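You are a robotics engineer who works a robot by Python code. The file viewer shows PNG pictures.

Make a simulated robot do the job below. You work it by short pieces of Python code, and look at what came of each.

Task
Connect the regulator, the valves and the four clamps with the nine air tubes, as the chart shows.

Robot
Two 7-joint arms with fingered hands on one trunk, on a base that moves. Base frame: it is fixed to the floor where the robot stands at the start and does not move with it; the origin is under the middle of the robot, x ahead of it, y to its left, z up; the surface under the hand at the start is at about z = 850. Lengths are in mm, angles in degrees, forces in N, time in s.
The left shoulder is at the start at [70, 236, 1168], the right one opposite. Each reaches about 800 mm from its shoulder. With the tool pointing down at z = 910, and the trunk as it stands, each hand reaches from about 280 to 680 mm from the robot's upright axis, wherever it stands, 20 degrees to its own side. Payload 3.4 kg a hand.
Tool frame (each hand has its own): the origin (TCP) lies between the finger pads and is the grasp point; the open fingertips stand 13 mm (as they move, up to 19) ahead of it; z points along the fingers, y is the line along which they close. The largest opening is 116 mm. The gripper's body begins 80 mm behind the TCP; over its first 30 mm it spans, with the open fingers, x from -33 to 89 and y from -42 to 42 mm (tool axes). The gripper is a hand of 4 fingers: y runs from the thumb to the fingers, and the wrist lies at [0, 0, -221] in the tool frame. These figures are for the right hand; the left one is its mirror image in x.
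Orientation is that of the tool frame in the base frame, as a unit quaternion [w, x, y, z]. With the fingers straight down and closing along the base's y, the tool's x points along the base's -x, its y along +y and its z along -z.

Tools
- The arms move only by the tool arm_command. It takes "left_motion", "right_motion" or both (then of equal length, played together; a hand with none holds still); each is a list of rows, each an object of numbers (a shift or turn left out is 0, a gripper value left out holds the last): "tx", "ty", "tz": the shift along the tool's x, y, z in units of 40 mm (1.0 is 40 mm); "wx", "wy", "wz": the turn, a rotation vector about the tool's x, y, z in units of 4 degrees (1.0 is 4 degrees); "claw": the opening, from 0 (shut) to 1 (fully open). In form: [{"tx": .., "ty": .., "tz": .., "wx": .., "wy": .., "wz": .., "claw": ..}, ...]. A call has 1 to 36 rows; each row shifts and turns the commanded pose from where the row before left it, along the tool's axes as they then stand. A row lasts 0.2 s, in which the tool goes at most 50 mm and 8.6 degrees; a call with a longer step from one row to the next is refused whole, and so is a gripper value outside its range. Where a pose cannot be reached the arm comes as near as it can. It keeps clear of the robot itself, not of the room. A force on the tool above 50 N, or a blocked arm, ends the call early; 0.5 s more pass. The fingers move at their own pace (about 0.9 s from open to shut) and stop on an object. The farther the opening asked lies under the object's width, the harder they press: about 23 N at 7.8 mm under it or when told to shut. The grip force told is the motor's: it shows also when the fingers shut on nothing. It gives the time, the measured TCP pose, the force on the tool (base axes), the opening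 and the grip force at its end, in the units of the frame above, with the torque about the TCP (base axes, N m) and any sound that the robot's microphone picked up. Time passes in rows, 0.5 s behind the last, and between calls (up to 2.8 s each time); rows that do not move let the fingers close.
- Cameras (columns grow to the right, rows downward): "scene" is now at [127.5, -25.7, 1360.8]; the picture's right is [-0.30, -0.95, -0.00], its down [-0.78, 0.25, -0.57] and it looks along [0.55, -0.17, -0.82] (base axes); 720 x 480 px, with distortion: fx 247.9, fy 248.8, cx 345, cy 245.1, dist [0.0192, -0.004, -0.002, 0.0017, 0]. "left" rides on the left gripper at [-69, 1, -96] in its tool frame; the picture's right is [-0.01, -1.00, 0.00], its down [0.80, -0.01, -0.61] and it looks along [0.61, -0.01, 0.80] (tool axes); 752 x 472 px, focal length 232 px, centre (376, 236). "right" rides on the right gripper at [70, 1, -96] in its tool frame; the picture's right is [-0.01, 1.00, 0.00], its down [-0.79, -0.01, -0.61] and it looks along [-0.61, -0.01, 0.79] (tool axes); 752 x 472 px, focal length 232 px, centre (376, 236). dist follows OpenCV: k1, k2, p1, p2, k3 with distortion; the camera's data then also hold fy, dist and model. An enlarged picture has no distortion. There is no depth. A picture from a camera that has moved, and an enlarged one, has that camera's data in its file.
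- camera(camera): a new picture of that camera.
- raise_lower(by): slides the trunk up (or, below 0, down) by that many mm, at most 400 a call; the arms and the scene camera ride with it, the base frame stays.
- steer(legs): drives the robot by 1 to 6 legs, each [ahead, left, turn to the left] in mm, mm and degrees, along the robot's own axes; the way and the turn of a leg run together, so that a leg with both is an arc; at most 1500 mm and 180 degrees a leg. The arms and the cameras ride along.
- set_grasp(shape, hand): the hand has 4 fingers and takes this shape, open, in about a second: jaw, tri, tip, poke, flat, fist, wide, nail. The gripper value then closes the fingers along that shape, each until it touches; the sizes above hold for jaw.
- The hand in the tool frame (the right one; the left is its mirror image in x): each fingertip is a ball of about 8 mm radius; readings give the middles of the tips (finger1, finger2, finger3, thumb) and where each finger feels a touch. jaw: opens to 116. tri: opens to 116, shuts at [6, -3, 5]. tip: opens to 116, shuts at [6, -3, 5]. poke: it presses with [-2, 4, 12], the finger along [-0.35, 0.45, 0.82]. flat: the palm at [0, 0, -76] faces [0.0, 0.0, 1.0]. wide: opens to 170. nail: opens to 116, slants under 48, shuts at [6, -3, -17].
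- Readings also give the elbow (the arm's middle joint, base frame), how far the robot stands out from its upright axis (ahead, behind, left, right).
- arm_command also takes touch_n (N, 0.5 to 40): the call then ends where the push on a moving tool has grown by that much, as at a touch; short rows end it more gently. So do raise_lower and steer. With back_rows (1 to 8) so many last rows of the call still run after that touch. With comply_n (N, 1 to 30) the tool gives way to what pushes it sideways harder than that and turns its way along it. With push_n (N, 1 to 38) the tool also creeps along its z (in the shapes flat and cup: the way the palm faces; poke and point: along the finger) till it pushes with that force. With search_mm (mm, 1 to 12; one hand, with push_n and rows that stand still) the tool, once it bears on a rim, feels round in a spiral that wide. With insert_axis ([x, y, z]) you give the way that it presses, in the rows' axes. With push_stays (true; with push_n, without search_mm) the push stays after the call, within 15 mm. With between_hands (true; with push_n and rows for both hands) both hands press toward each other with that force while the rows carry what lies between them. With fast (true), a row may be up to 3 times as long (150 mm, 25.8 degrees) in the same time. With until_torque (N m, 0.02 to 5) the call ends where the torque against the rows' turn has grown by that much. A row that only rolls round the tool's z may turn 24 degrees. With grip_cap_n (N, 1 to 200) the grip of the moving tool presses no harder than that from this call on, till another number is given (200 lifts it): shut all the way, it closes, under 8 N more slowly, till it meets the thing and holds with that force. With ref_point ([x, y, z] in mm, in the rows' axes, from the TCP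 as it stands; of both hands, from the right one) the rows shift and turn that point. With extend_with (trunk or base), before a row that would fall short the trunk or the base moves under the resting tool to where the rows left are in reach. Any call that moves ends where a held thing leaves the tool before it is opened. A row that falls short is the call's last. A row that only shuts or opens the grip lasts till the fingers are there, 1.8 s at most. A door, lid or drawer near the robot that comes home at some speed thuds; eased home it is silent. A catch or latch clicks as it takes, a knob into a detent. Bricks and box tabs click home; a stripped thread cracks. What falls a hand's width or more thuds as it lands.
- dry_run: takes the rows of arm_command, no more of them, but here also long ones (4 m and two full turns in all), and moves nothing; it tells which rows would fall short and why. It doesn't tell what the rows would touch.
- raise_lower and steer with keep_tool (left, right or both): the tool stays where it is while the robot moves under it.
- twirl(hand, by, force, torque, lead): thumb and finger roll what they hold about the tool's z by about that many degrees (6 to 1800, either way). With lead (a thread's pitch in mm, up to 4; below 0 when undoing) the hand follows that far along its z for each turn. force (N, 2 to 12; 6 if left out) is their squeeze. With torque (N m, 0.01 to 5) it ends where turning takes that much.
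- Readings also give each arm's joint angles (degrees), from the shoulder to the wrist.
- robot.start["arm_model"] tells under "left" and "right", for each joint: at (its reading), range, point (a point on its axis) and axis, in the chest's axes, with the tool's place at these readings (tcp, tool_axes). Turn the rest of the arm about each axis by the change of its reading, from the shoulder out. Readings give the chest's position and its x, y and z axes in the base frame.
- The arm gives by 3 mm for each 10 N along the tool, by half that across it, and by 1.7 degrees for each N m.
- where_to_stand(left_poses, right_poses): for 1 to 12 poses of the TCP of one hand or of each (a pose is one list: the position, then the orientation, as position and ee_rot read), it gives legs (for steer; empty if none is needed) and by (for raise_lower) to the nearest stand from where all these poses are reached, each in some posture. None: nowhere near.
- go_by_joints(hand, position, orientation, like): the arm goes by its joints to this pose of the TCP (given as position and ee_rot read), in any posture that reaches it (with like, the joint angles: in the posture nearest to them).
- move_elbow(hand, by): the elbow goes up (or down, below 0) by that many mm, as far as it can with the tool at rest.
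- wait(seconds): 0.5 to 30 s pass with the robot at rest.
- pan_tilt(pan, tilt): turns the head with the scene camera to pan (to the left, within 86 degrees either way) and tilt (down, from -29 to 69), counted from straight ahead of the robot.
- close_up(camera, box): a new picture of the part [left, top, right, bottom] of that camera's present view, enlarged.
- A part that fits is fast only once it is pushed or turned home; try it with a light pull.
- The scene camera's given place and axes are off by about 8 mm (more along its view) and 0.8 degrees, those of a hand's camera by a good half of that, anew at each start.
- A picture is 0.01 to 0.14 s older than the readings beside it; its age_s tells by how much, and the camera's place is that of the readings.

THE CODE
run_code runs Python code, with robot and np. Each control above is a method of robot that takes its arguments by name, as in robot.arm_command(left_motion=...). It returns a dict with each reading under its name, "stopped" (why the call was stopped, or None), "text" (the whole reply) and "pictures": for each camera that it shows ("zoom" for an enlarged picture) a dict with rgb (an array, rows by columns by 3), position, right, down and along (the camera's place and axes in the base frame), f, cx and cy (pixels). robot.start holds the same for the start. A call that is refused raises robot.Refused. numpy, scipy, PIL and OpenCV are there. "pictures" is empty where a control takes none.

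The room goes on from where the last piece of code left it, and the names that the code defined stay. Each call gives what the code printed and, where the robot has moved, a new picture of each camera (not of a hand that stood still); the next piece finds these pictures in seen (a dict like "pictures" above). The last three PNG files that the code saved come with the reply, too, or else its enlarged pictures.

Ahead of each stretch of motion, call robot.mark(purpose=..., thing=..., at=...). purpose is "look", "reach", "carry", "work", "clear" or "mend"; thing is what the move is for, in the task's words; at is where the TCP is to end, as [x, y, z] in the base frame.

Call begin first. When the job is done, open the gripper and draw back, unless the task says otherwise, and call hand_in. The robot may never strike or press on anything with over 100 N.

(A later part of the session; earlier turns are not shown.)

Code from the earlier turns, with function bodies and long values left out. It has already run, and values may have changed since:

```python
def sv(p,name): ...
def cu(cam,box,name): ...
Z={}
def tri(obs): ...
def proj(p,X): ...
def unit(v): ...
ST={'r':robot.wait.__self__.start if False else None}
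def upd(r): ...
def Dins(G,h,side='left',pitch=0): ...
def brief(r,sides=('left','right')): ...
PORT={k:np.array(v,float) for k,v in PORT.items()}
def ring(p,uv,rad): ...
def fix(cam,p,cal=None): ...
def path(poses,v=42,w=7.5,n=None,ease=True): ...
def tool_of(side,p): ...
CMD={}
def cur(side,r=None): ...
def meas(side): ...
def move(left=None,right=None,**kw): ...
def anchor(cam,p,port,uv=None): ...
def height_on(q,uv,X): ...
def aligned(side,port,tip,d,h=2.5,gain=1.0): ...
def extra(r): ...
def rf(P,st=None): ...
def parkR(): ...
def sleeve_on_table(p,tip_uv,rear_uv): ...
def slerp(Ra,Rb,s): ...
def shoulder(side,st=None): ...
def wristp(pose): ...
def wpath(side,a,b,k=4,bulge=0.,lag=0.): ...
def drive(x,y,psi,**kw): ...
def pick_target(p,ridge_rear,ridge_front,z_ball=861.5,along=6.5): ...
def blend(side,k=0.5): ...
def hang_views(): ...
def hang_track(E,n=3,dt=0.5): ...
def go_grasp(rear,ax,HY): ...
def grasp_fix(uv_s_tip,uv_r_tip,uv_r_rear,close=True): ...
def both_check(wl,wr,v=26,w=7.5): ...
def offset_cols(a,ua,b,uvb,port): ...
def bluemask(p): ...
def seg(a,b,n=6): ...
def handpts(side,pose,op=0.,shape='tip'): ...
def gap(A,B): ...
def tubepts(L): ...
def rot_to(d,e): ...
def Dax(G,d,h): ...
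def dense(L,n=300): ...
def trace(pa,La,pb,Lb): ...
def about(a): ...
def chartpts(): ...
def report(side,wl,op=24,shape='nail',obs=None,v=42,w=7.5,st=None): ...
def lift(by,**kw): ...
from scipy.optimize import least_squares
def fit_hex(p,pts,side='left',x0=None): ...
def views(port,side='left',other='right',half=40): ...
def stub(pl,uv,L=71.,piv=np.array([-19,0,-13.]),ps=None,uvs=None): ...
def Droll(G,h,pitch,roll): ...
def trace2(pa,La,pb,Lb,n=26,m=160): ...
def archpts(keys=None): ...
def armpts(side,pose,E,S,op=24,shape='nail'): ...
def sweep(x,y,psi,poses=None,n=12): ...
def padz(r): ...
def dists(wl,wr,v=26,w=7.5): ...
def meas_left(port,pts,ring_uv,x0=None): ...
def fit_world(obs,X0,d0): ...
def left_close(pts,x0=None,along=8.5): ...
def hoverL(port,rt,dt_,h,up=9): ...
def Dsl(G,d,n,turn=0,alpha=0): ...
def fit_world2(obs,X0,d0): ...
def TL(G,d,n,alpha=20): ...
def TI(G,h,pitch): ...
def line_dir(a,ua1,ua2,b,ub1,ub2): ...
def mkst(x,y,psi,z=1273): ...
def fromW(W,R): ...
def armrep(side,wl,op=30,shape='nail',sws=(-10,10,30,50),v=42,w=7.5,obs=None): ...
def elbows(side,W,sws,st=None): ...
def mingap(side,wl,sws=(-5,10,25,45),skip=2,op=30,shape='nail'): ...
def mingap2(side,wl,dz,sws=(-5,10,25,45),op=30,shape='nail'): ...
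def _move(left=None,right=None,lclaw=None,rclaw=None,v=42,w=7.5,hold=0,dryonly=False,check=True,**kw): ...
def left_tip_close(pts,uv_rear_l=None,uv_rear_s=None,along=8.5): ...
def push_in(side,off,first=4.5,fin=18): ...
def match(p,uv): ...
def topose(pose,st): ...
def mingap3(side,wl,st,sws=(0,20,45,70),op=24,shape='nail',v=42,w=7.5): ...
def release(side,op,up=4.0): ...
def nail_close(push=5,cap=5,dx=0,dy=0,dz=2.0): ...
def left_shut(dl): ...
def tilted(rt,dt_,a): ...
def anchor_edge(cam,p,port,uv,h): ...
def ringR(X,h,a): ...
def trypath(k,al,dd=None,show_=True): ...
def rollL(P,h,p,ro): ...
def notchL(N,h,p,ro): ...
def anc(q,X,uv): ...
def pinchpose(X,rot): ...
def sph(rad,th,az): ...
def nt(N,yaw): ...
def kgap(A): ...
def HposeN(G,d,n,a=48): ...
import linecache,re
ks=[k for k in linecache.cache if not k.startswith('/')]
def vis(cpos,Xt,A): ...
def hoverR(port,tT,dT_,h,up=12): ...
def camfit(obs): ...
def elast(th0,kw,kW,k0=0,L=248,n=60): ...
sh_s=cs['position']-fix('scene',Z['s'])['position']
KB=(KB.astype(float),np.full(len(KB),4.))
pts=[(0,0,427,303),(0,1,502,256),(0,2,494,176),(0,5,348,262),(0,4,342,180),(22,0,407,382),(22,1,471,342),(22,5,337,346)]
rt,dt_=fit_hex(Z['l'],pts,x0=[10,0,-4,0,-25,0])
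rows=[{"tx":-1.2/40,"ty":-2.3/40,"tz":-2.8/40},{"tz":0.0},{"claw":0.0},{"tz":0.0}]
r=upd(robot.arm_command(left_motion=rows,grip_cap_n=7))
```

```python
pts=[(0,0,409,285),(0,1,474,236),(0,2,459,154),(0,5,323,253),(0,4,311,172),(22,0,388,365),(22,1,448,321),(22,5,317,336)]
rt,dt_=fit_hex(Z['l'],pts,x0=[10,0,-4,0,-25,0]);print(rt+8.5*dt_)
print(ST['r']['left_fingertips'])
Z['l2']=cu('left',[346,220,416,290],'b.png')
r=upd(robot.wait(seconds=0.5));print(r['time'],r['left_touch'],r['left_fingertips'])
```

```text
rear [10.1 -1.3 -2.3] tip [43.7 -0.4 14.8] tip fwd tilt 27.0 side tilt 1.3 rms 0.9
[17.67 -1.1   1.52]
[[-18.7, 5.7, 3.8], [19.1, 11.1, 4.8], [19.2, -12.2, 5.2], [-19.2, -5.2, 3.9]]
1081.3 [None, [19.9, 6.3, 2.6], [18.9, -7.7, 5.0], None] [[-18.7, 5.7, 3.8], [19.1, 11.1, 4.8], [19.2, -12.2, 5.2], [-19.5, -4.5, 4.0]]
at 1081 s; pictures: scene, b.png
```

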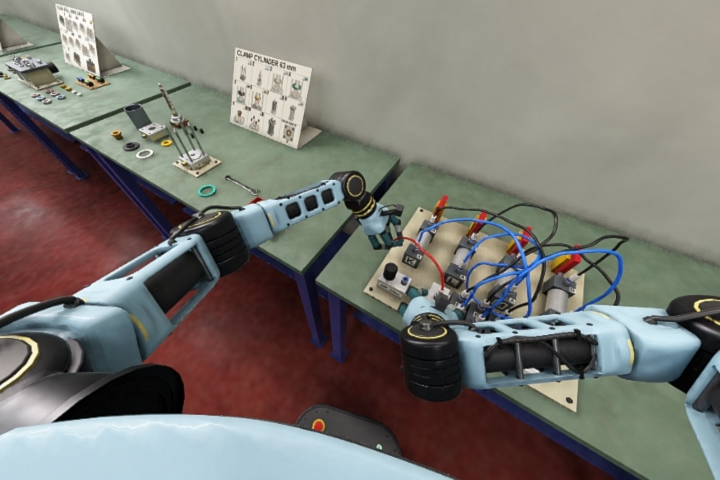

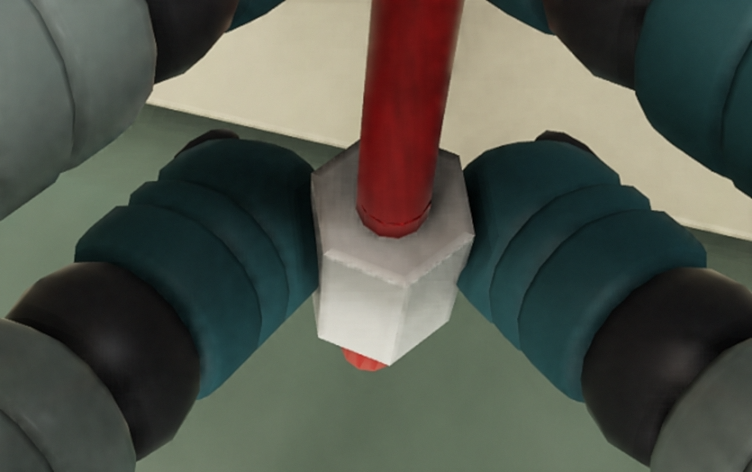

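```python
rows=[{"claw":16/116},{"tx":-0.8/40,"ty":-0.8/40,"tz":-2.2/40},{"tz":0.0},{"claw":0.0},{"tz":0.0}]
r=upd(robot.arm_command(left_motion=rows,grip_cap_n=7));CMD['left']=meas('left');brief(r)
Z['l']=cu('left',[346,220,416,290],'a.png')
```

```text
t 1084.3 stopped: None | base [-104.6, 382.0, 9.8] chest z 1271.7
  left [466.1, 478.6, 928.5] F [0.0, 0.1, 0.1] w 0.0 gf 4.1 q [ 60.  18. -68.  59.  92. -61.  18.] E [ 147.  726. 1148.]
  right [284.6, 353.8, 995.4] F [0.4, 0.1, -0.2] w 24.4 gf 0.0 q [  72.   30. -105.  137.   24. -109.   31.] E [ 259.   90. 1191.]
  > left joints allow a turn about the tool's z of: [190.0, -150.0]
  > stops so far: 1, the hardest at 51 N
at 1085 s; pictures: scene, a.png
```

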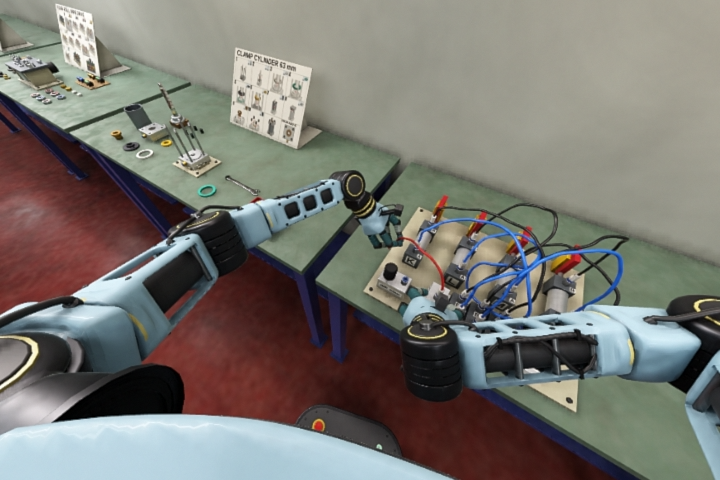

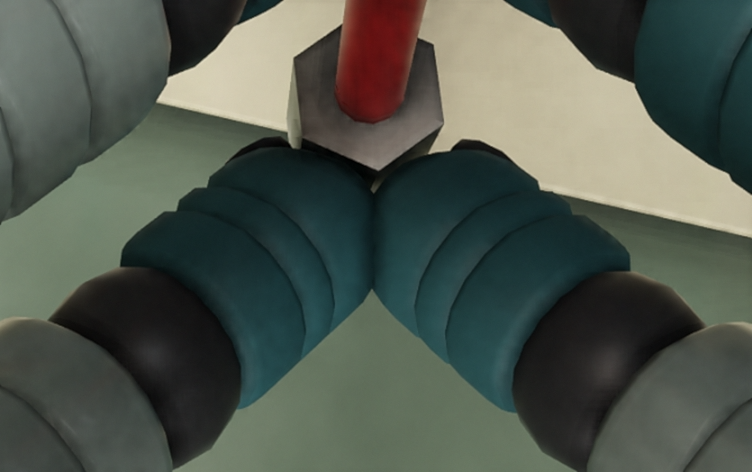

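```python
sv(robot.start['pictures']['left'],'a.png')
sv(robot.camera(camera='left')['pictures']['left'],'l.png')
Z['l']=cu('left',[346,200,416,270],'b.png')
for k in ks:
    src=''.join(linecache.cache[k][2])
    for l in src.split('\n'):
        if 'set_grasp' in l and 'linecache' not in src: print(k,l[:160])
```

```text
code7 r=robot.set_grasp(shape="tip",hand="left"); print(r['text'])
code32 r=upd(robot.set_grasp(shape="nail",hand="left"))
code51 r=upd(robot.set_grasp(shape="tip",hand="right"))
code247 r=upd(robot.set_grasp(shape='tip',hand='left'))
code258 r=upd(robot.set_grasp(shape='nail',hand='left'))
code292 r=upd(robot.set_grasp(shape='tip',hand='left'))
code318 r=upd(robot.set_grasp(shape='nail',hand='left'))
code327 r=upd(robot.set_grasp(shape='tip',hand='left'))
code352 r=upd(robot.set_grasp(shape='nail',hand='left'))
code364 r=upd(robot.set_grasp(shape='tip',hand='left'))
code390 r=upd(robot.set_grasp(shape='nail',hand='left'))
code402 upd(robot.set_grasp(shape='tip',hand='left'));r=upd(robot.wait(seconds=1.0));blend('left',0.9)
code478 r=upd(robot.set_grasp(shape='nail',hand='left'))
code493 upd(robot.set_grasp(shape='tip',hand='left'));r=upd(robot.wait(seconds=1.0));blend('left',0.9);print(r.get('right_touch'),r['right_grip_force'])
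at 1085 s; pictures: a.png, l.png, b.png
```

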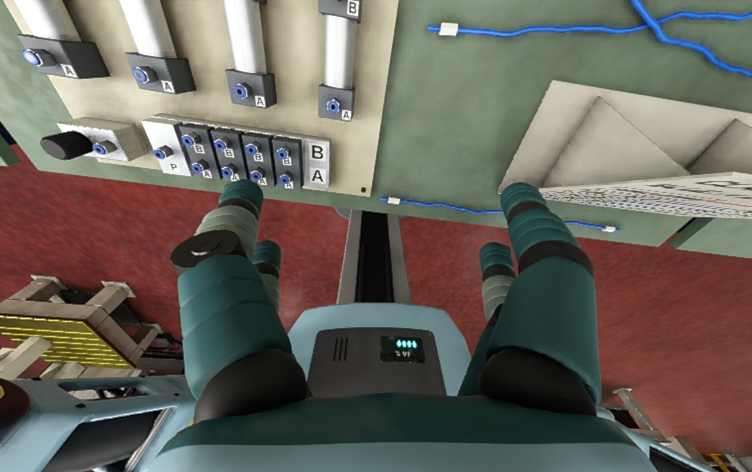

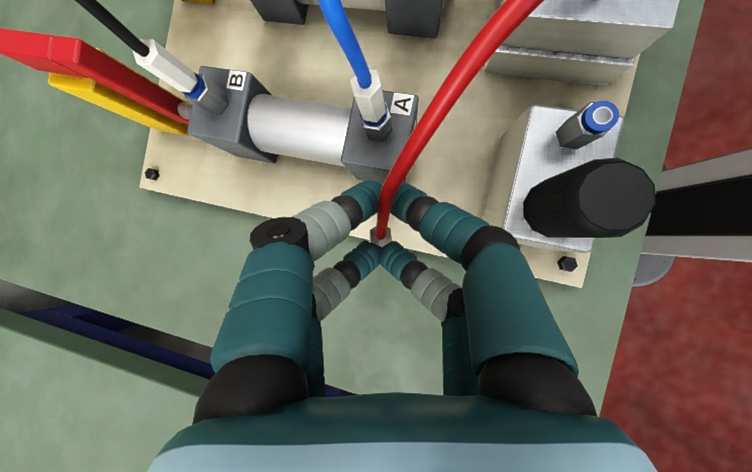

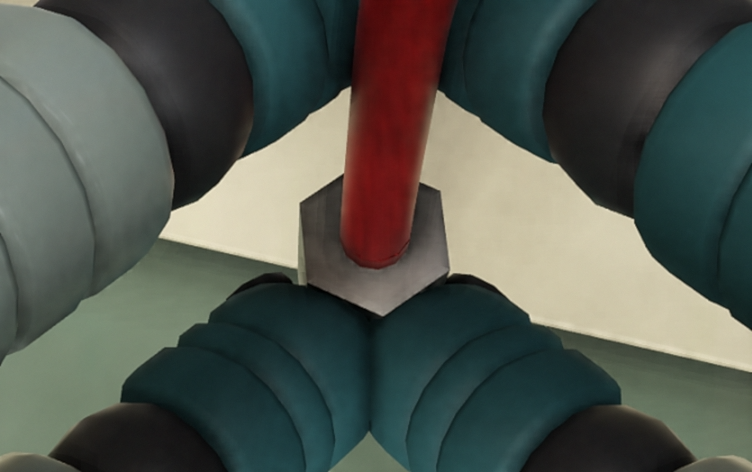

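```python
r=upd(robot.arm_command(left_motion=[{"claw":28/116},{"tz":0.0}]));CMD['left']=meas('left');print(r['time'])
Z['l']=cu('left',[346,210,416,280],'a.png')
r=upd(robot.wait(seconds=1.5));print(r['time'])
Z['l2']=cu('left',[346,210,416,280],'b.png')
```

```text
1086.5
1088.7
at 1089 s; pictures: scene, left, a.png, b.png
```

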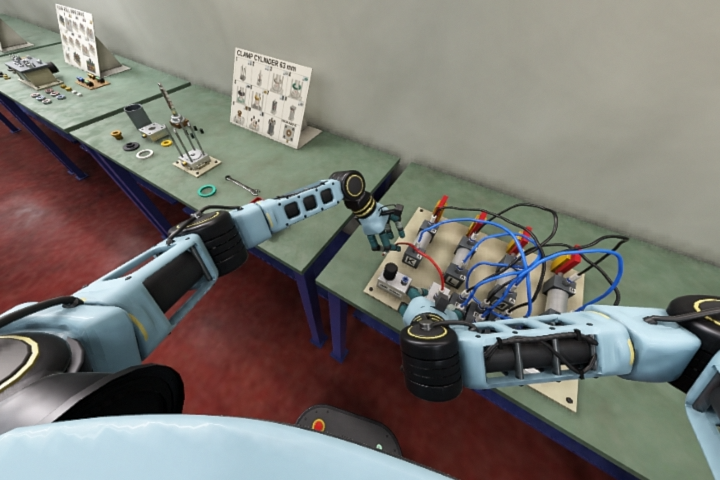

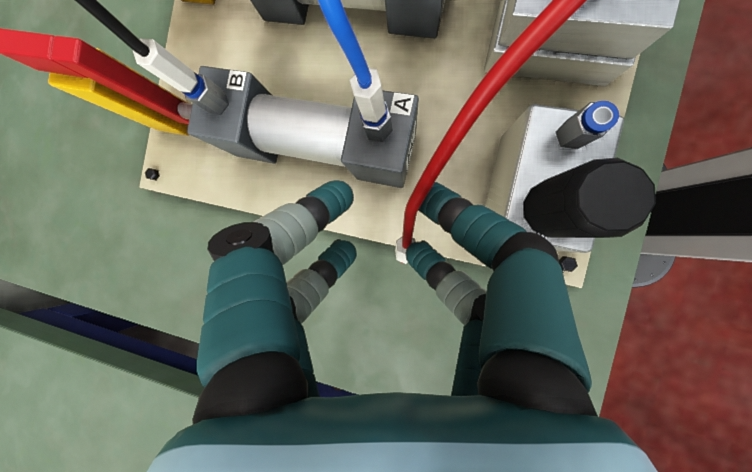

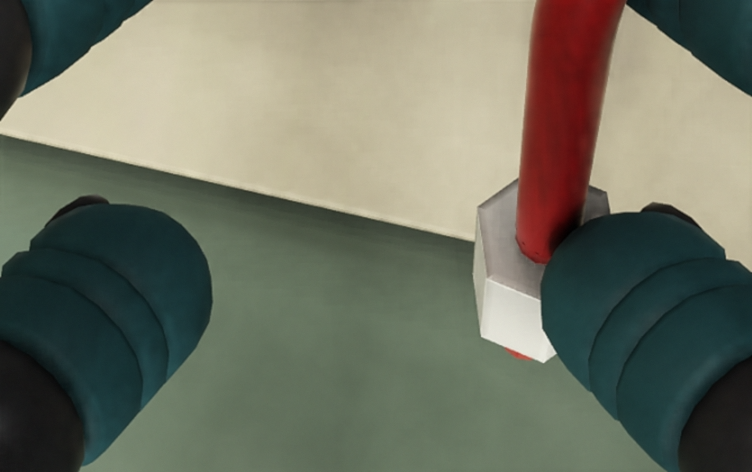

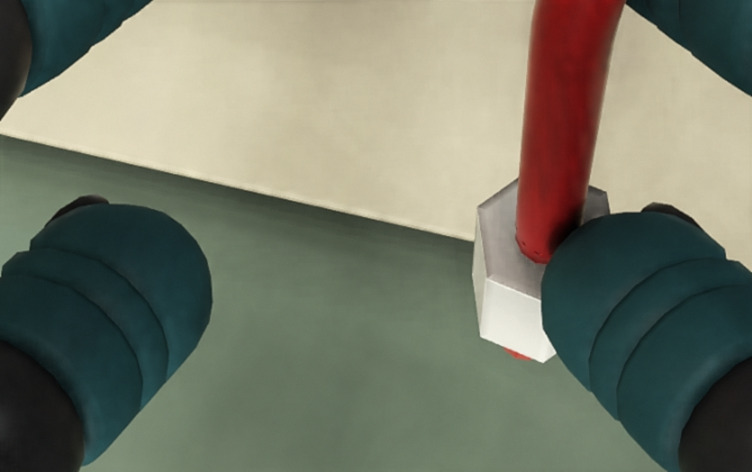

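```python
pts=[(0,5,486,277),(0,4,477,207),(0,2,607,192),(22,5,480,336),(22,0,543,363),(22,4,473,272),(0,None,549,240)]
rt,dt_=fit_hex(Z['l2'],pts,x0=[18,-12,10,0,-30,0]);print(rt+8.5*dt_)
P,R=tool_of('left',Z['l2']);print(P+R@rt,P+R@(rt+37.7*dt_),R@dt_)
Z['s']=cu('scene',[370,230,420,265],'a.png');cs=fix('scene',Z['s']);cs['position']=cs['position']+sh_s
print(proj(cs,P+R@rt))
Z['r']=cu('right',[440,150,540,240],'c.png');cr=fix('right',Z['r']);cr['position']=cr['position']+np.array([-0.8,0.1,-1.7]);print(proj(cr,P+R@rt))
Z['l']=cu('left',[350,150,500,290],'b.png')
```

```text
rear [ 19.8 -16.2  13.8] tip [ 51.3 -19.   34.3] tip fwd tilt 33.0 side tilt -4.3 rms 1.4
[ 26.94 -16.87  18.39]
[454.08 486.62 904.13] [455.57 499.27 868.64] [ 0.04  0.34 -0.94]
[270.89 255.17]
[382.36 144.24]
at 1093 s; pictures: a.png, c.png, b.png
```

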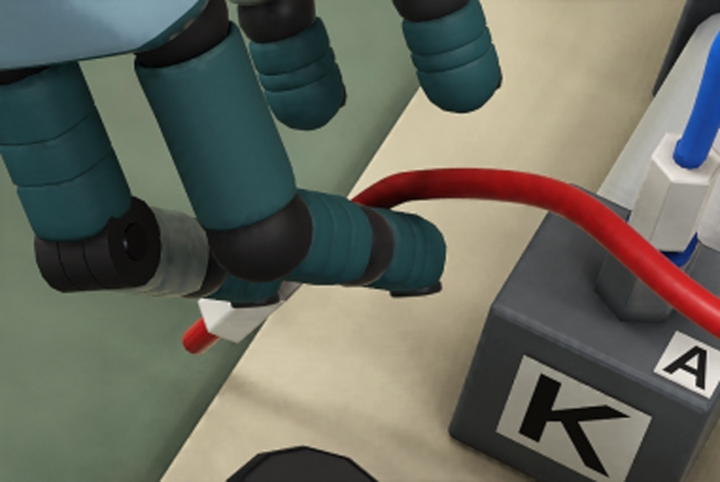

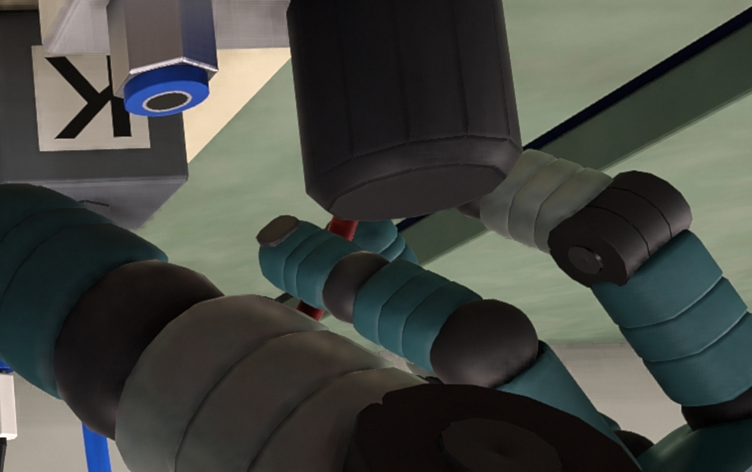

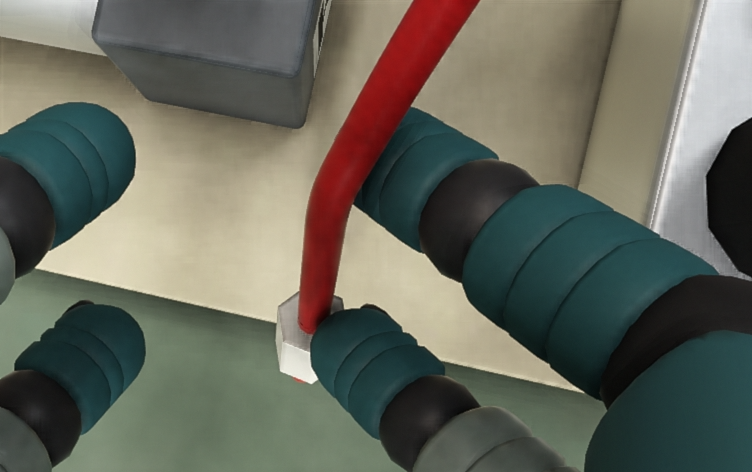

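```python
r=upd(robot.arm_command(left_motion=[{"claw":0.0},{"tz":0.0}],grip_cap_n=10));CMD['left']=meas('left');brief(r)
Z['l']=cu('left',[336,170,436,280],'a.png')
Z['s']=cu('scene',[370,230,420,265],'b.png')
```

```text
t 1097.3 stopped: None | base [-104.6, 382.0, 9.8] chest z 1271.7
  left [466.0, 478.6, 928.5] F [-0.1, 0.7, -0.4] w 0.0 gf 0.0 q [ 60.  18. -68.  59.  92. -61.  18.] E [ 147.  726. 1148.]
  right [284.6, 353.8, 995.4] F [-0.6, 0.1, -0.4] w 24.4 gf 0.1 q [  72.   30. -105.  137.   24. -109.   31.] E [ 259.   90. 1191.]
  > left_touch: [-, -, [22.6, -7.7, 10.3], -]
  > left joints allow a turn about the tool's z of: [190.0, -150.0]
  > stops so far: 1, the hardest at 51 N
at 1098 s; pictures: scene, left, a.png, b.png
```

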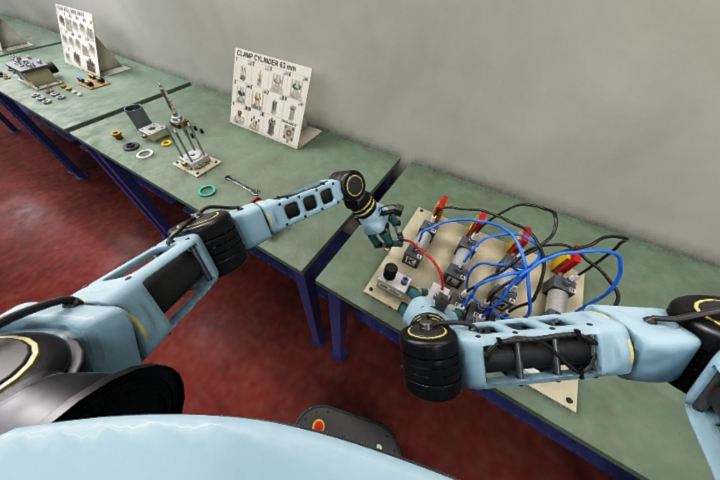

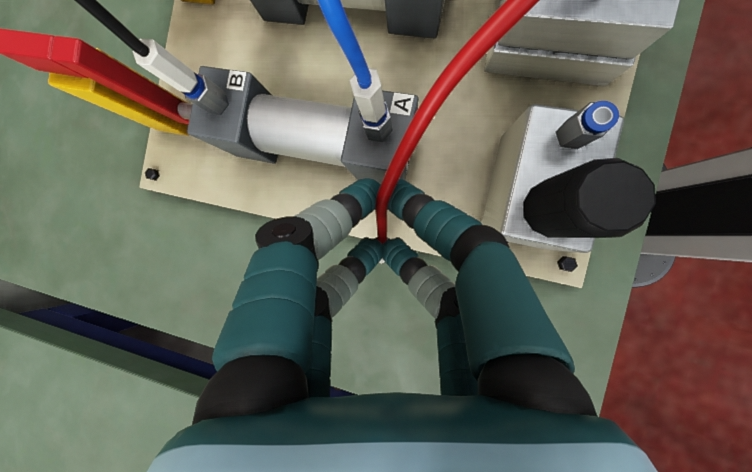

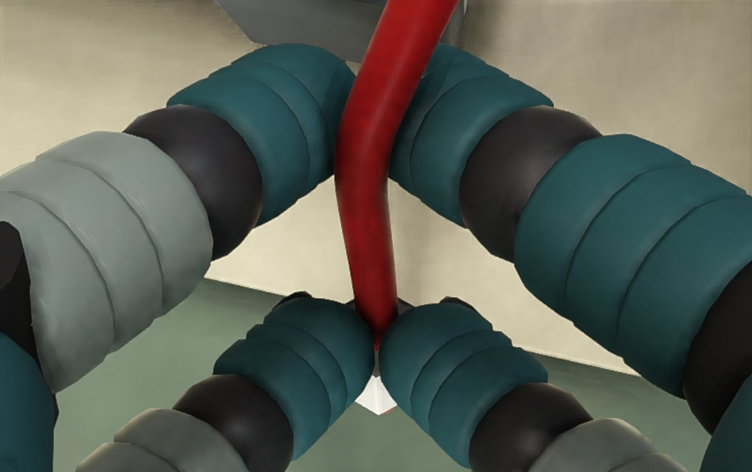

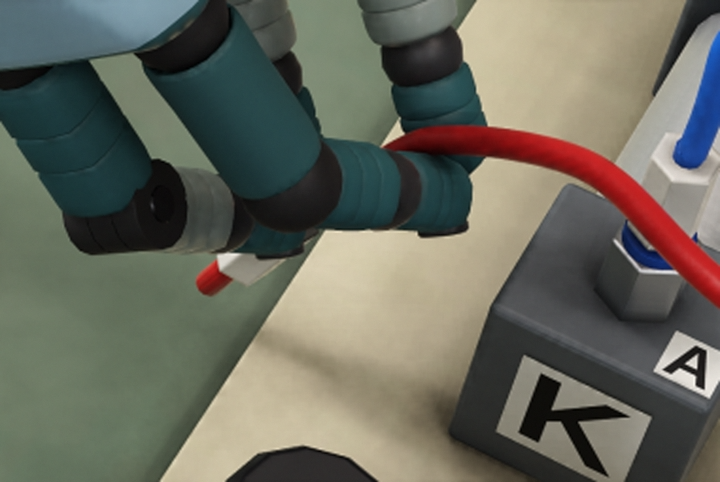

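```python
P,R=tool_of('left',Z['l']);cl=fix('left',Z['l']);cs=fix('scene',Z['s']);cs['position']=cs['position']+sh_s
tipX,e=tri([(cl,381,403),(cs,208,284)]);print(tipX,e,R.T@(tipX-P))
print(ST['r']['left_fingertips'])
rtC=np.array([19.,-0.5,13.]);dtC=np.array([np.cos(np.radians(40)),0,np.sin(np.radians(40))])
HL=hoverL('R',rtC,dtC,-95,up=17)
tipC=rtC+37.7*dtC
def tippose(T,h,pit):
    R=Dins([0,0,0],h,pitch=pit)[1];return np.array(T,float)-R@tipC,R
blend('left',0.9)
wl=[tippose([447,482,930],-88,49),tippose([400,440,958],-93,43),HL]
for p in path([cur('left')]+wl,14,4):
    t=p[0]+p[1]@tipC;A=handpts('left',p,0);print(t.round(),'tip-knob',round(kgap((np.array([t,t+[0,0,20]]),np.array([3.,7])))),'hand knob',round(kgap(A)),'loops',round(gap(A,archpts())),'K',round(gap(A,KB)),'right',round(gap(A,handpts('right',cur('right'),24))),round(np.linalg.norm(wristp(p)-shoulder('left'))))
move(left=wl,v=14,w=4,dryonly=True)
```

```text
[467.42 501.9  869.93] [1.8, 1.8] [53.08 -6.88 33.59]
[[-19.6, 7.9, 4.8], [18.8, 6.7, 5.5], [19.3, -10.8, 5.4], [-19.0, -7.0, 4.8]]
[473. 494. 870.] tip-knob 84 hand knob 29 loops 35 K 22 right 145 533
[472. 494. 878.] tip-knob 82 hand knob 33 loops 33 K 29 right 143 533
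[468. 492. 891.] tip-knob 78 hand knob 42 loops 33 K 41 right 141 533
[463. 490. 903.] tip-knob 73 hand knob 50 loops 35 K 49 right 138 532
[457. 487. 916.] tip-knob 66 hand knob 52 loops 36 K 57 right 135 532
[449. 483. 927.] tip-knob 58 hand knob 52 loops 37 K 65 right 131 531
[441. 477. 937.] tip-knob 49 hand knob 49 loops 37 K 71 right 124 527
[433. 469. 944.] tip-knob 41 hand knob 47 loops 37 K 76 right 114 520
[424. 461. 951.] tip-knob 32 hand knob 45 loops 40 K 81 right 104 513
[414. 452. 955.] tip-knob 24 hand knob 45 loops 43 K 87 right 93 505
[403. 443. 958.] tip-knob 18 hand knob 46 loops 46 K 92 right 81 498
[392. 434. 957.] tip-knob 15 hand knob 44 loops 50 K 96 right 69 491
[382. 426. 952.] tip-knob 16 hand knob 41 loops 50 K 98 right 56 484
[372. 419. 946.] tip-knob 21 hand knob 36 loops 51 K 99 right 45 479
[368. 416. 942.] tip-knob 24 hand knob 35 loops 52 K 99 right 40 477
14 rows; every row is in reach
at 1098 s; pictures: scene
```

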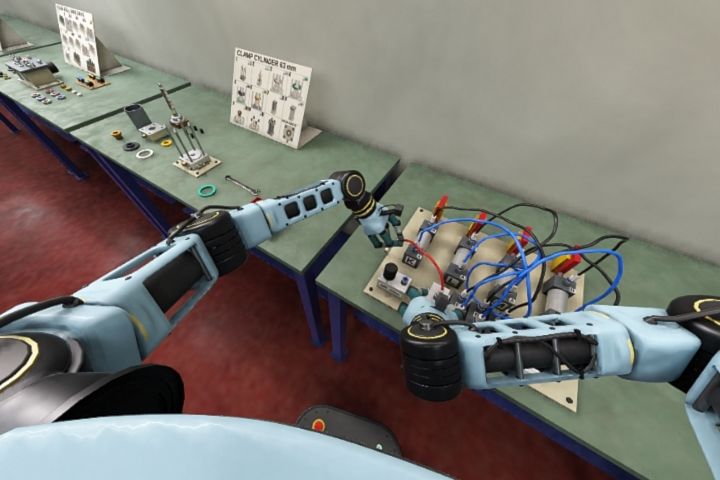

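```python
wl=[tippose([447,482,930],-88,49),tippose([403,438,962],-93,43),HL]
robot.mark(purpose='carry',thing='red tube to regulator port R',at=[float(v) for v in HL[0].round()])
r=move(left=wl,v=14,w=4);brief(r)
Z['r']=cu('right',[400,135,520,235],'a.png')
Z['s']=cu('scene',[380,250,430,295],'b.png')
```

```text
t 1102.6 stopped: None | base [-104.6, 382.0, 9.8] chest z 1272.0
  left [368.7, 413.8, 1003.7] F [0.1, -0.2, -0.2] w 0.0 gf 9.7 q [ 56.  25. -64.  82. 102. -68.  26.] E [ 128.  754. 1140.]
  right [284.6, 353.9, 995.4] F [-0.7, 0.1, -1.1] w 24.4 gf 0.1 q [  72.   30. -105.  137.   24. -109.   31.] E [ 259.   90. 1191.]
  > left joints allow a turn about the tool's z of: [190.0, -150.0]
  > stops so far: 1, the hardest at 51 N
at 1103 s; pictures: scene, left, a.png, b.png
```

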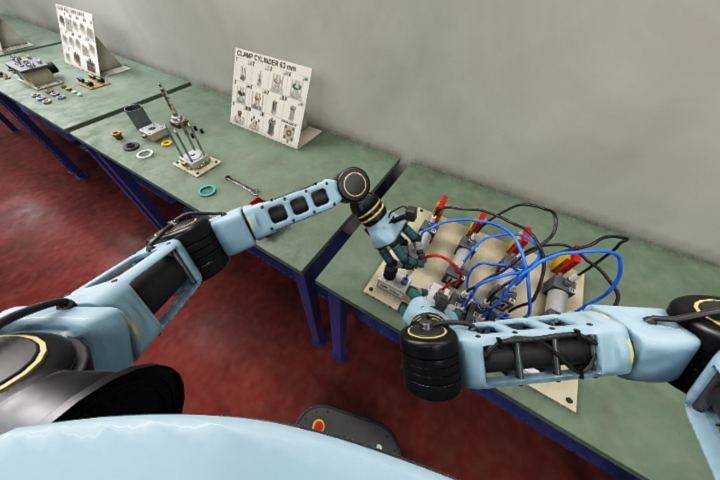

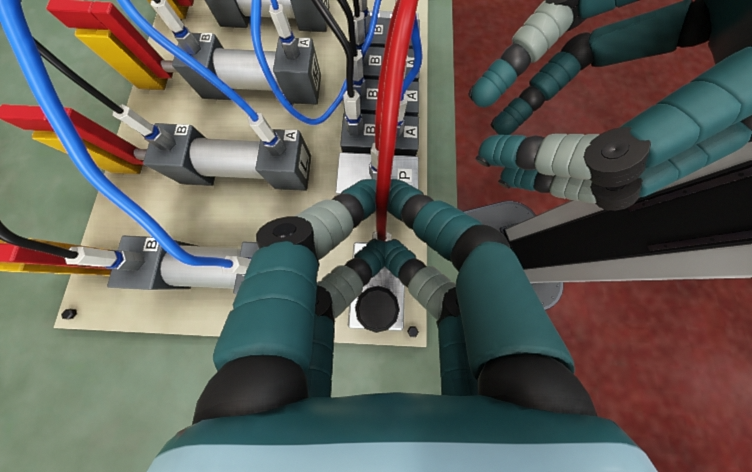

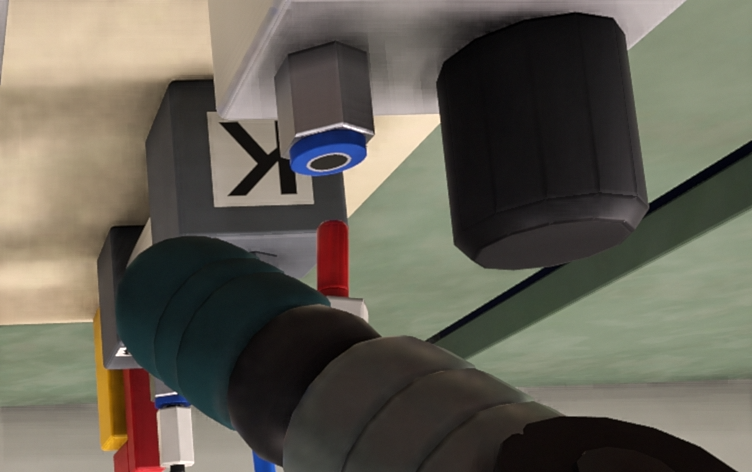

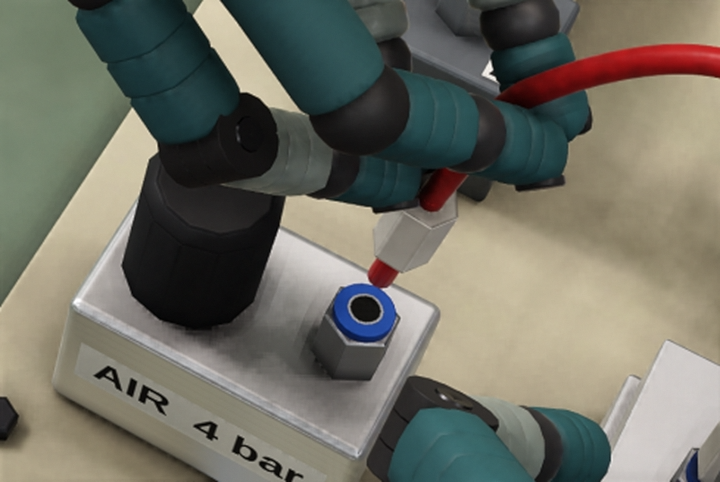

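```python
Z['r']=cu('right',[430,150,480,205],'a.png')
Z['s']=cu('scene',[394,264,418,286],'b.png')
print(ring(Z['r'],proj(fix('right',Z['r']),PORT['R']),100),ring(Z['s'],proj(fix('scene',Z['s']),PORT['R']),80))
```

```text
(332.5232849121094, 165.79794311523438, 83.14179992675781) (351.3020324707031, 302.26702880859375, 54.22951889038086)
at 1103 s; pictures: a.png, b.png
```

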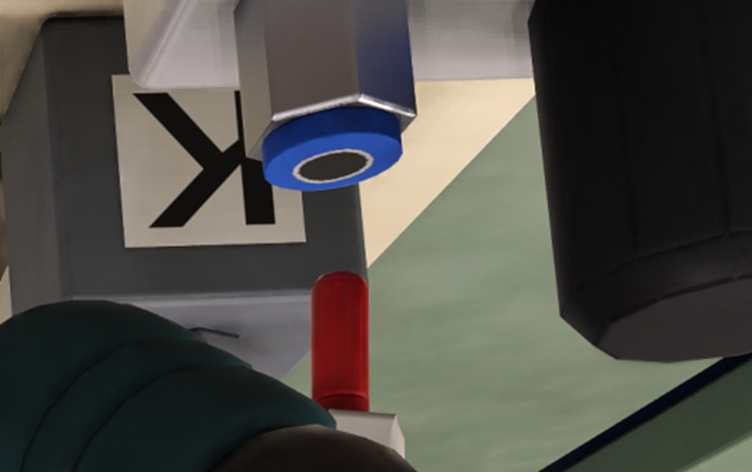

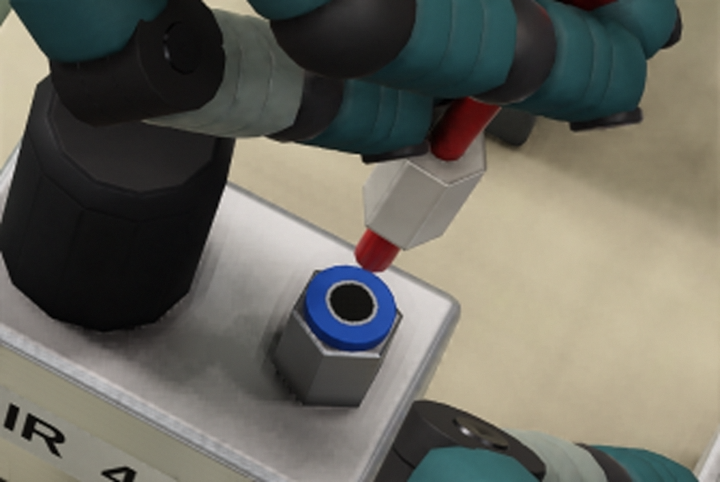

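```python
ar=anchor('right',Z['r'],'R',(332.5,165.8));as_=anchor('scene',Z['s'],'R',(351.3,302.3))
tipW,e=tri([(ar,340,281),(as_,373,255)]);off=tipW-PORT['R'];print(off,e)
frW,e=tri([(ar,341,412),(as_,399,217)]);print(frW-PORT['R'],e,np.linalg.norm(frW-tipW))
# direction: tip fixed, 37.7 long, rear seen by the scene camera, line seen by the right camera
def f(x):
    d_=unit([x[0],x[1],-1]);a=proj(as_,tipW-37.7*d_)-[447,147];b=proj(ar,tipW-14*d_);return [a[0],a[1],(b[0]-341)*0.7]
o=least_squares(f,[0,0]);dW=unit([o.x[0],o.x[1],-1]);print(dW,o.fun,np.degrees(np.arccos(-dW[2])))
P,R=meas('left');print('rear in tool',R.T@(tipW-37.7*dW-P),'dir',R.T@dW,ST['r']['left_fingertips'])
```

```text
[ 1.78 -0.15 12.26] [0.24, 0.24]
[ 0.36 -1.58 27.03] [0.18, 0.18] 14.904147876056722
[ 0.05  0.1  -0.99] [-1.17 -0.12 -3.02] 6.597360013026867
rear in tool [20.79 -1.03 20.34] dir [0.83 0.04 0.55] [[-18.7, 5.8, 7.5], [19.7, 1.8, 5.6], [18.7, -6.1, 5.4], [-18.3, -5.1, 5.4]]
at 1103 s; pictures: none, as the robot has not moved
```

```python
blend('left',0.9)
T=aligned('left','R',tipW,dW,h=3.0,gain=1.0)
r=move(left=[T],v=6,w=3,check=False);brief(r)
Z['r']=cu('right',[430,150,480,205],'a.png')
Z['s']=cu('scene',[394,264,418,286],'b.png')
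```

```text
t 1103.8 stopped: None | base [-104.6, 382.0, 9.8] chest z 1272.2
  left [369.6, 421.2, 992.3] F [0.1, 0.8, 0.7] w 0.0 gf 9.8 q [ 53.  25. -62.  76. 108. -69.  19.] E [ 121.  750. 1131.]
  right [284.5, 353.9, 995.4] F [0.3, 0.6, 0.0] w 24.4 gf 0.1 q [  72.   30. -105.  137.   23. -109.   31.] E [ 256.   88. 1189.]
  > left joints allow a turn about the tool's z of: [190.0, -160.0]
  > stops so far: 1, the hardest at 51 N
at 1104 s; pictures: scene, left, a.png, b.png
```

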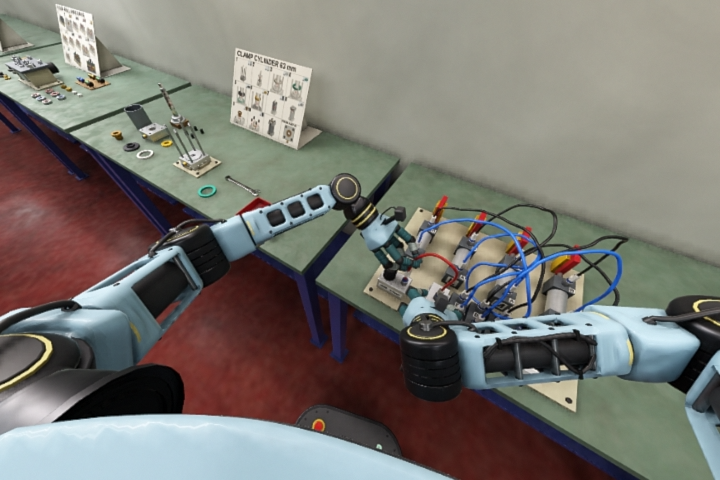

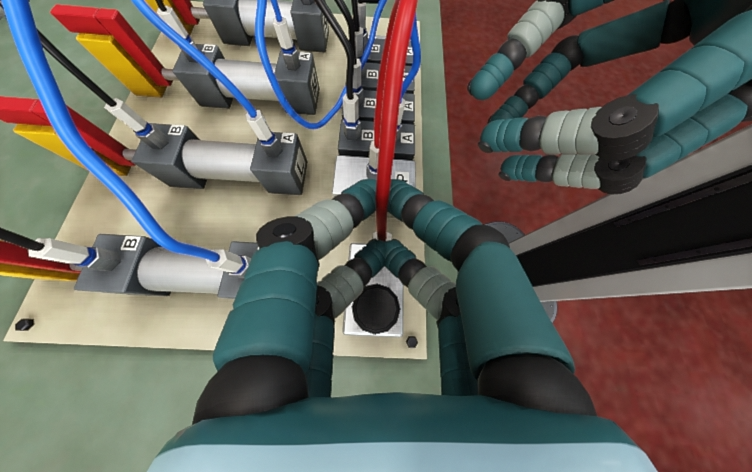

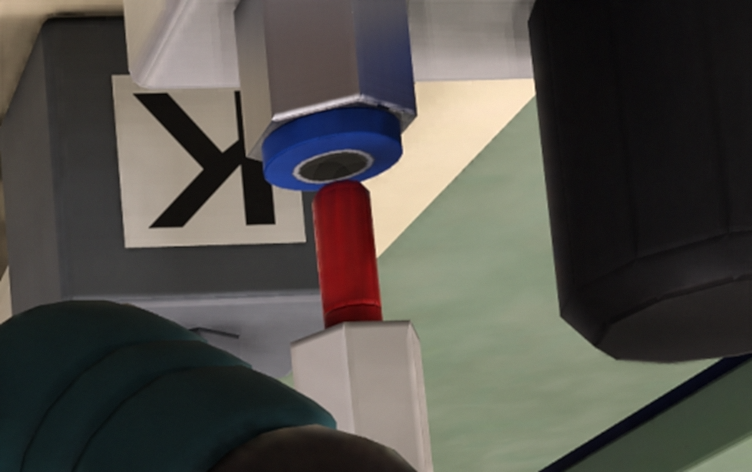

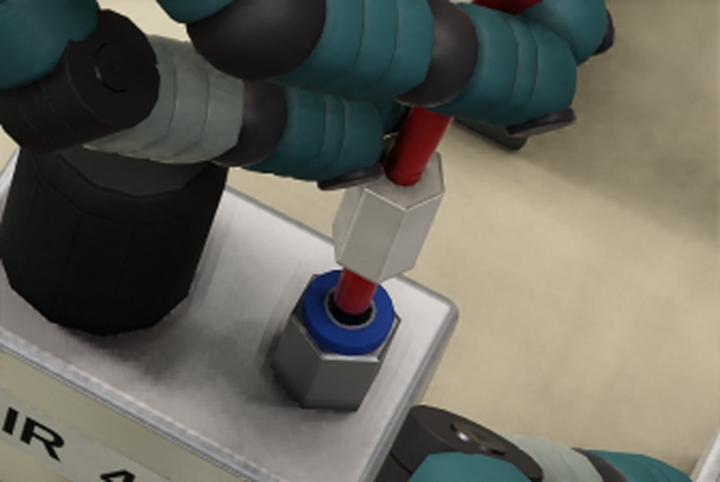

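```python
ar=anchor('right',Z['r'],'R',(332.5,165.8));as_=anchor('scene',Z['s'],'R',(349,305))
tipW,e=tri([(ar,341,191),(as_,353,298)]);off=tipW-PORT['R'];print(off,e)
def f(x):
    d_=unit([x[0],x[1],-1]);a=proj(as_,tipW-37.7*d_)-[403,172];b=proj(ar,tipW-14*d_);return [a[0],a[1],(b[0]-354)*0.7]
o=least_squares(f,[0,0]);dW=unit([o.x[0],o.x[1],-1]);print(dW,o.fun,np.degrees(np.arccos(-dW[2])))
P,R=meas('left');print('rear in tool',R.T@(tipW-37.7*dW-P),'dir',R.T@dW,ST['r']['left_fingertips'])
for t in ST['r']['left_fingertips']: print((P+R@np.array(t)-PORT['R']).round(1))
print('knob gap at the end',kgap(handpts('left',(P-[0,0,24],R),0)))
```

```text
[-0.75  0.14  3.3 ] [0.31, 0.31]
[-0.01 -0.   -1.  ] [-1.03 -0.08 -2.66] 0.5458819421767391
rear in tool [18.89 -1.03 19.18] dir [0.83 0.03 0.56] [[-18.7, 5.8, 7.5], [19.7, 1.8, 5.6], [18.7, -6.1, 5.4], [-18.3, -5.1, 5.4]]
[  6.7 -11.7  78.5]
[ 3.7 11.7 47.8]
[-4.2 12.  49. ]
[-4.  -8.7 79.7]
knob gap at the end 4.8092930144687855
at 1104 s; pictures: none, as the robot has not moved
```

```python
blend('left',0.9)
P,R=cur('left');P0R=P.copy()
robot.mark(purpose='work',thing='red tube into regulator port R',at=[float(v) for v in (P+[0.7,-1.5,-20]).round()])
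r=move(left=[(P+[0.7,-0.1,-2],R),(P+[0.7,-0.3,-6],R),(P+[0.7,-1.6,-11],R)],v=2.5,touch_n=6,check=False,grip_cap_n=200);brief(r)
Z['r']=cu('right',[430,150,480,205],'a.png')
Z['s']=cu('scene',[394,264,418,286],'b.png')
```

```text
t 1105.6 stopped: None | base [-104.6, 382.0, 9.8] chest z 1272.3
  left [371.9, 418.7, 983.8] F [0.6, -0.6, 4.3] w 0.0 gf 22.8 q [ 53.  24. -62.  74. 108. -68.  18.] E [ 118.  743. 1126.]
  right [284.4, 353.9, 995.4] F [0.7, -0.3, 0.7] w 24.4 gf 0.0 q [  72.   30. -105.  137.   23. -109.   31.] E [ 256.   88. 1189.]
  > left joints allow a turn about the tool's z of: [190.0, -160.0]
  > stops so far: 1, the hardest at 51 N
at 1106 s; pictures: scene, left, a.png, b.png
```

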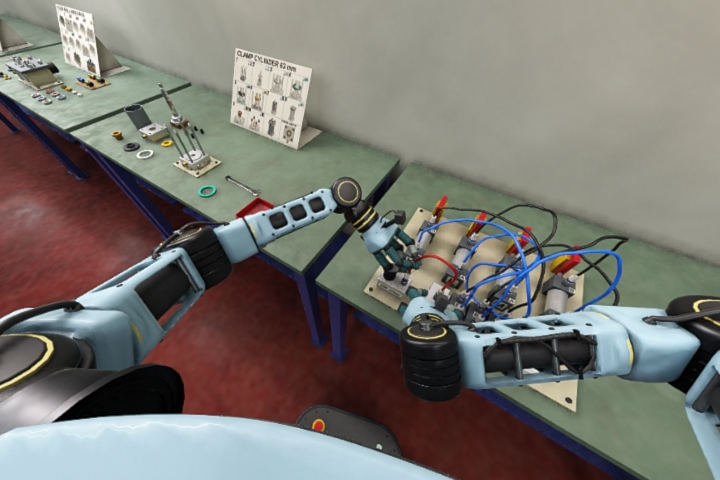

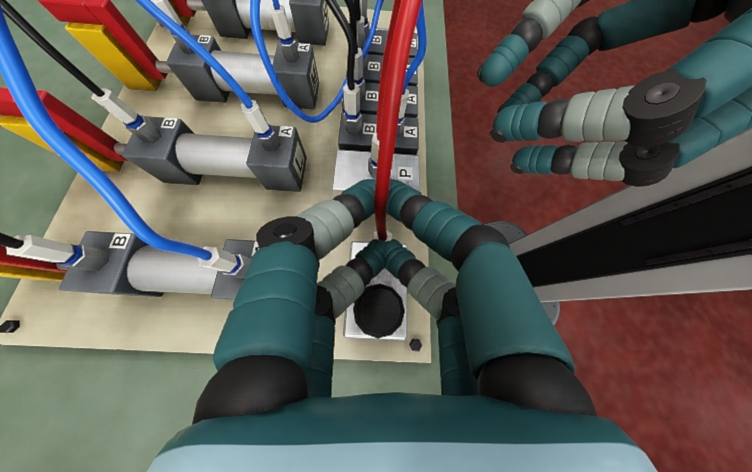

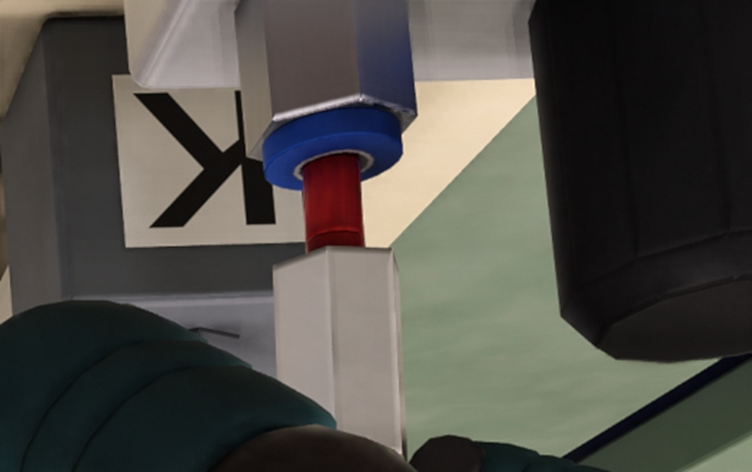

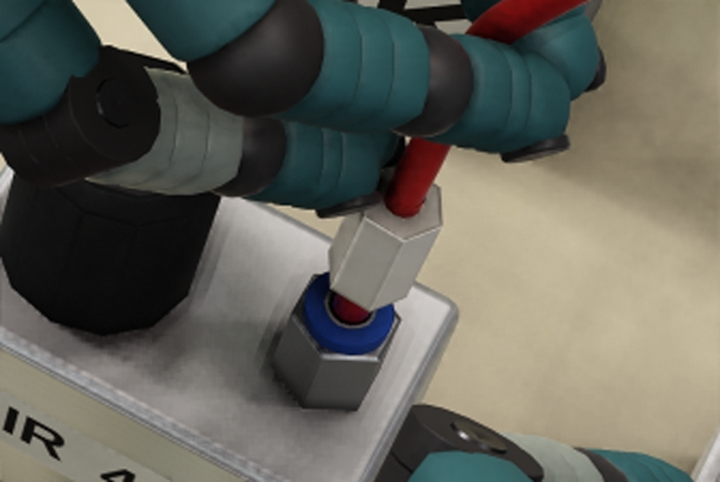

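```python
P,R=cur('left');Pe=np.array([P[0]-0.8,P[1]+0.7,966.5]);print('knob',kgap(handpts('left',(Pe,R),0)))
r=move(left=[(Pe,R)],v=3,touch_n=14,check=False);brief(r);print([l for l in extra(r) if 'heard' in l])
Z['r']=cu('right',[430,150,480,205],'a.png')
Z['s']=cu('scene',[394,264,418,286],'b.png')
```

```text
knob 4.703639294716764
t 1107.8 stopped: None | base [-104.6, 382.0, 9.8] chest z 1272.2
  left [370.9, 420.5, 968.9] F [1.6, 2.6, 2.7] w 0.0 gf 5.2 q [ 51.  23. -62.  73. 108. -68.  16.] E [ 119.  741. 1120.]
  right [284.4, 354.3, 995.6] F [0.3, -0.3, 0.3] w 24.4 gf 0.0 q [  72.   30. -105.  137.   23. -109.   31.] E [ 256.   88. 1189.]
  > left joints allow a turn about the tool's z of: [180.0, -160.0]
  > stops so far: 1, the hardest at 51 N
[]
at 1109 s; pictures: scene, left, a.png, b.png
```

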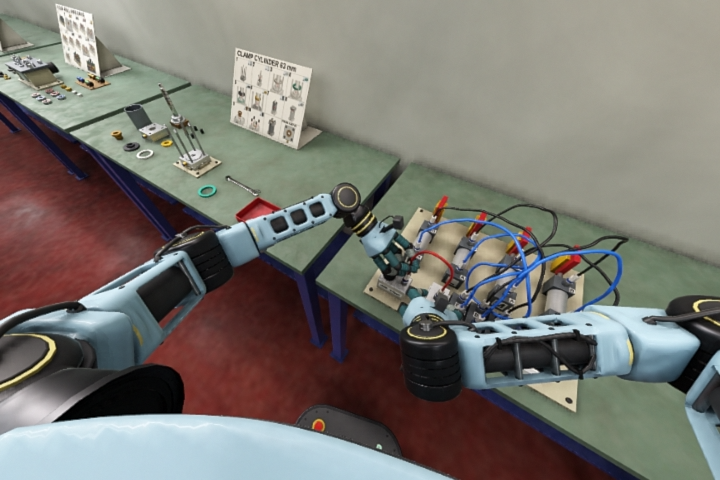

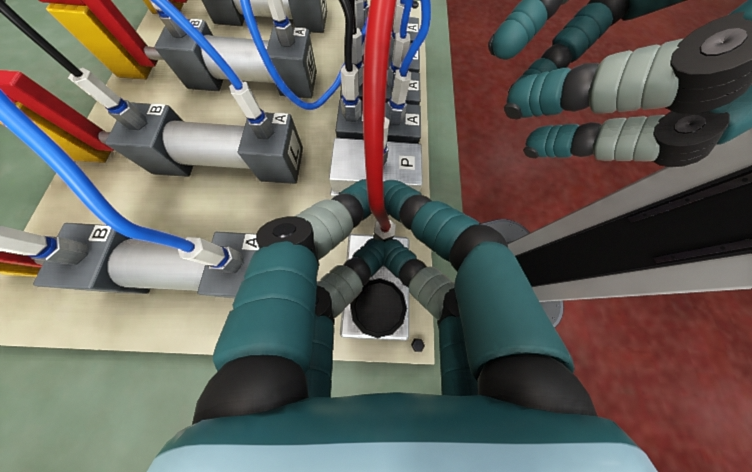

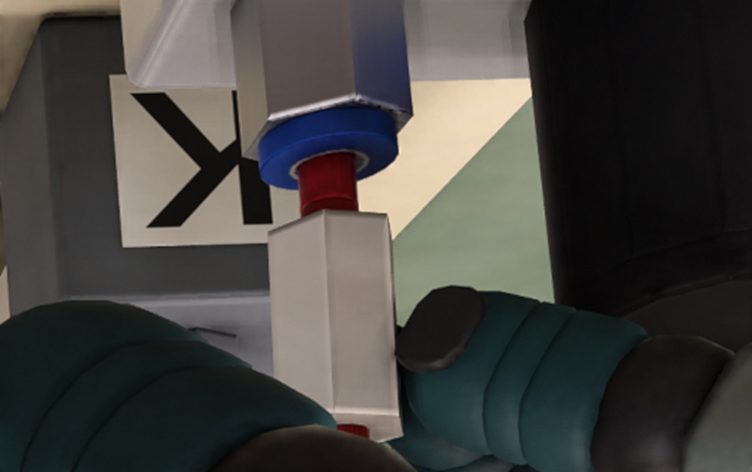

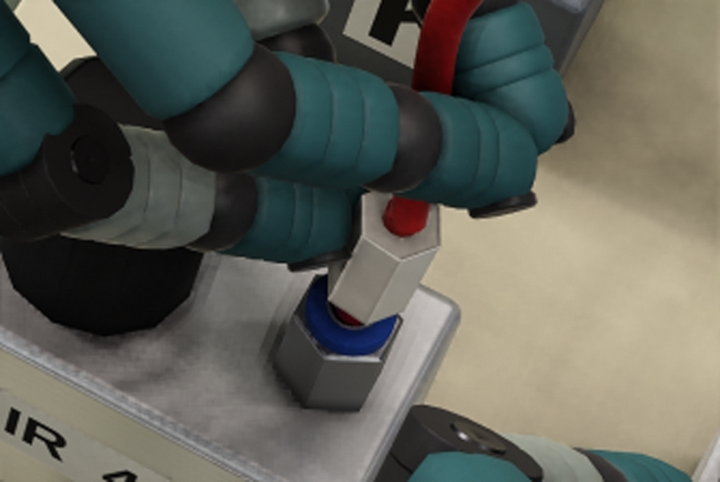

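```python
ar=anchor('right',Z['r'],'R',(328,165));as_=anchor('scene',Z['s'],'R',(352,306))
rearW,e=tri([(ar,337,426),(as_,401,220)]);print(rearW-PORT['R'],e)
dW=unit(PORT['R']+[0,0,-3]-rearW);G=rearW+8.5*dW
P,R=meas('left');print('pinch point in tool',R.T@(G-P),'tips',ST['r']['left_fingertips'])
Z['l']=cu('left',[346,200,416,270],'a.png')
cl=fix('left',Z['l']);print(proj(cl,rearW))
```

```text
[-0.54 -1.74 28.79] [0.1, 0.1]
pinch point in tool [16.11 -2.42 18.5 ] tips [[-19.6, 6.6, 6.9], [19.4, 2.4, 5.9], [19.3, -5.6, 4.9], [-18.8, -3.4, 5.6]]
[393.77 185.39]
at 1111 s; pictures: a.png
```

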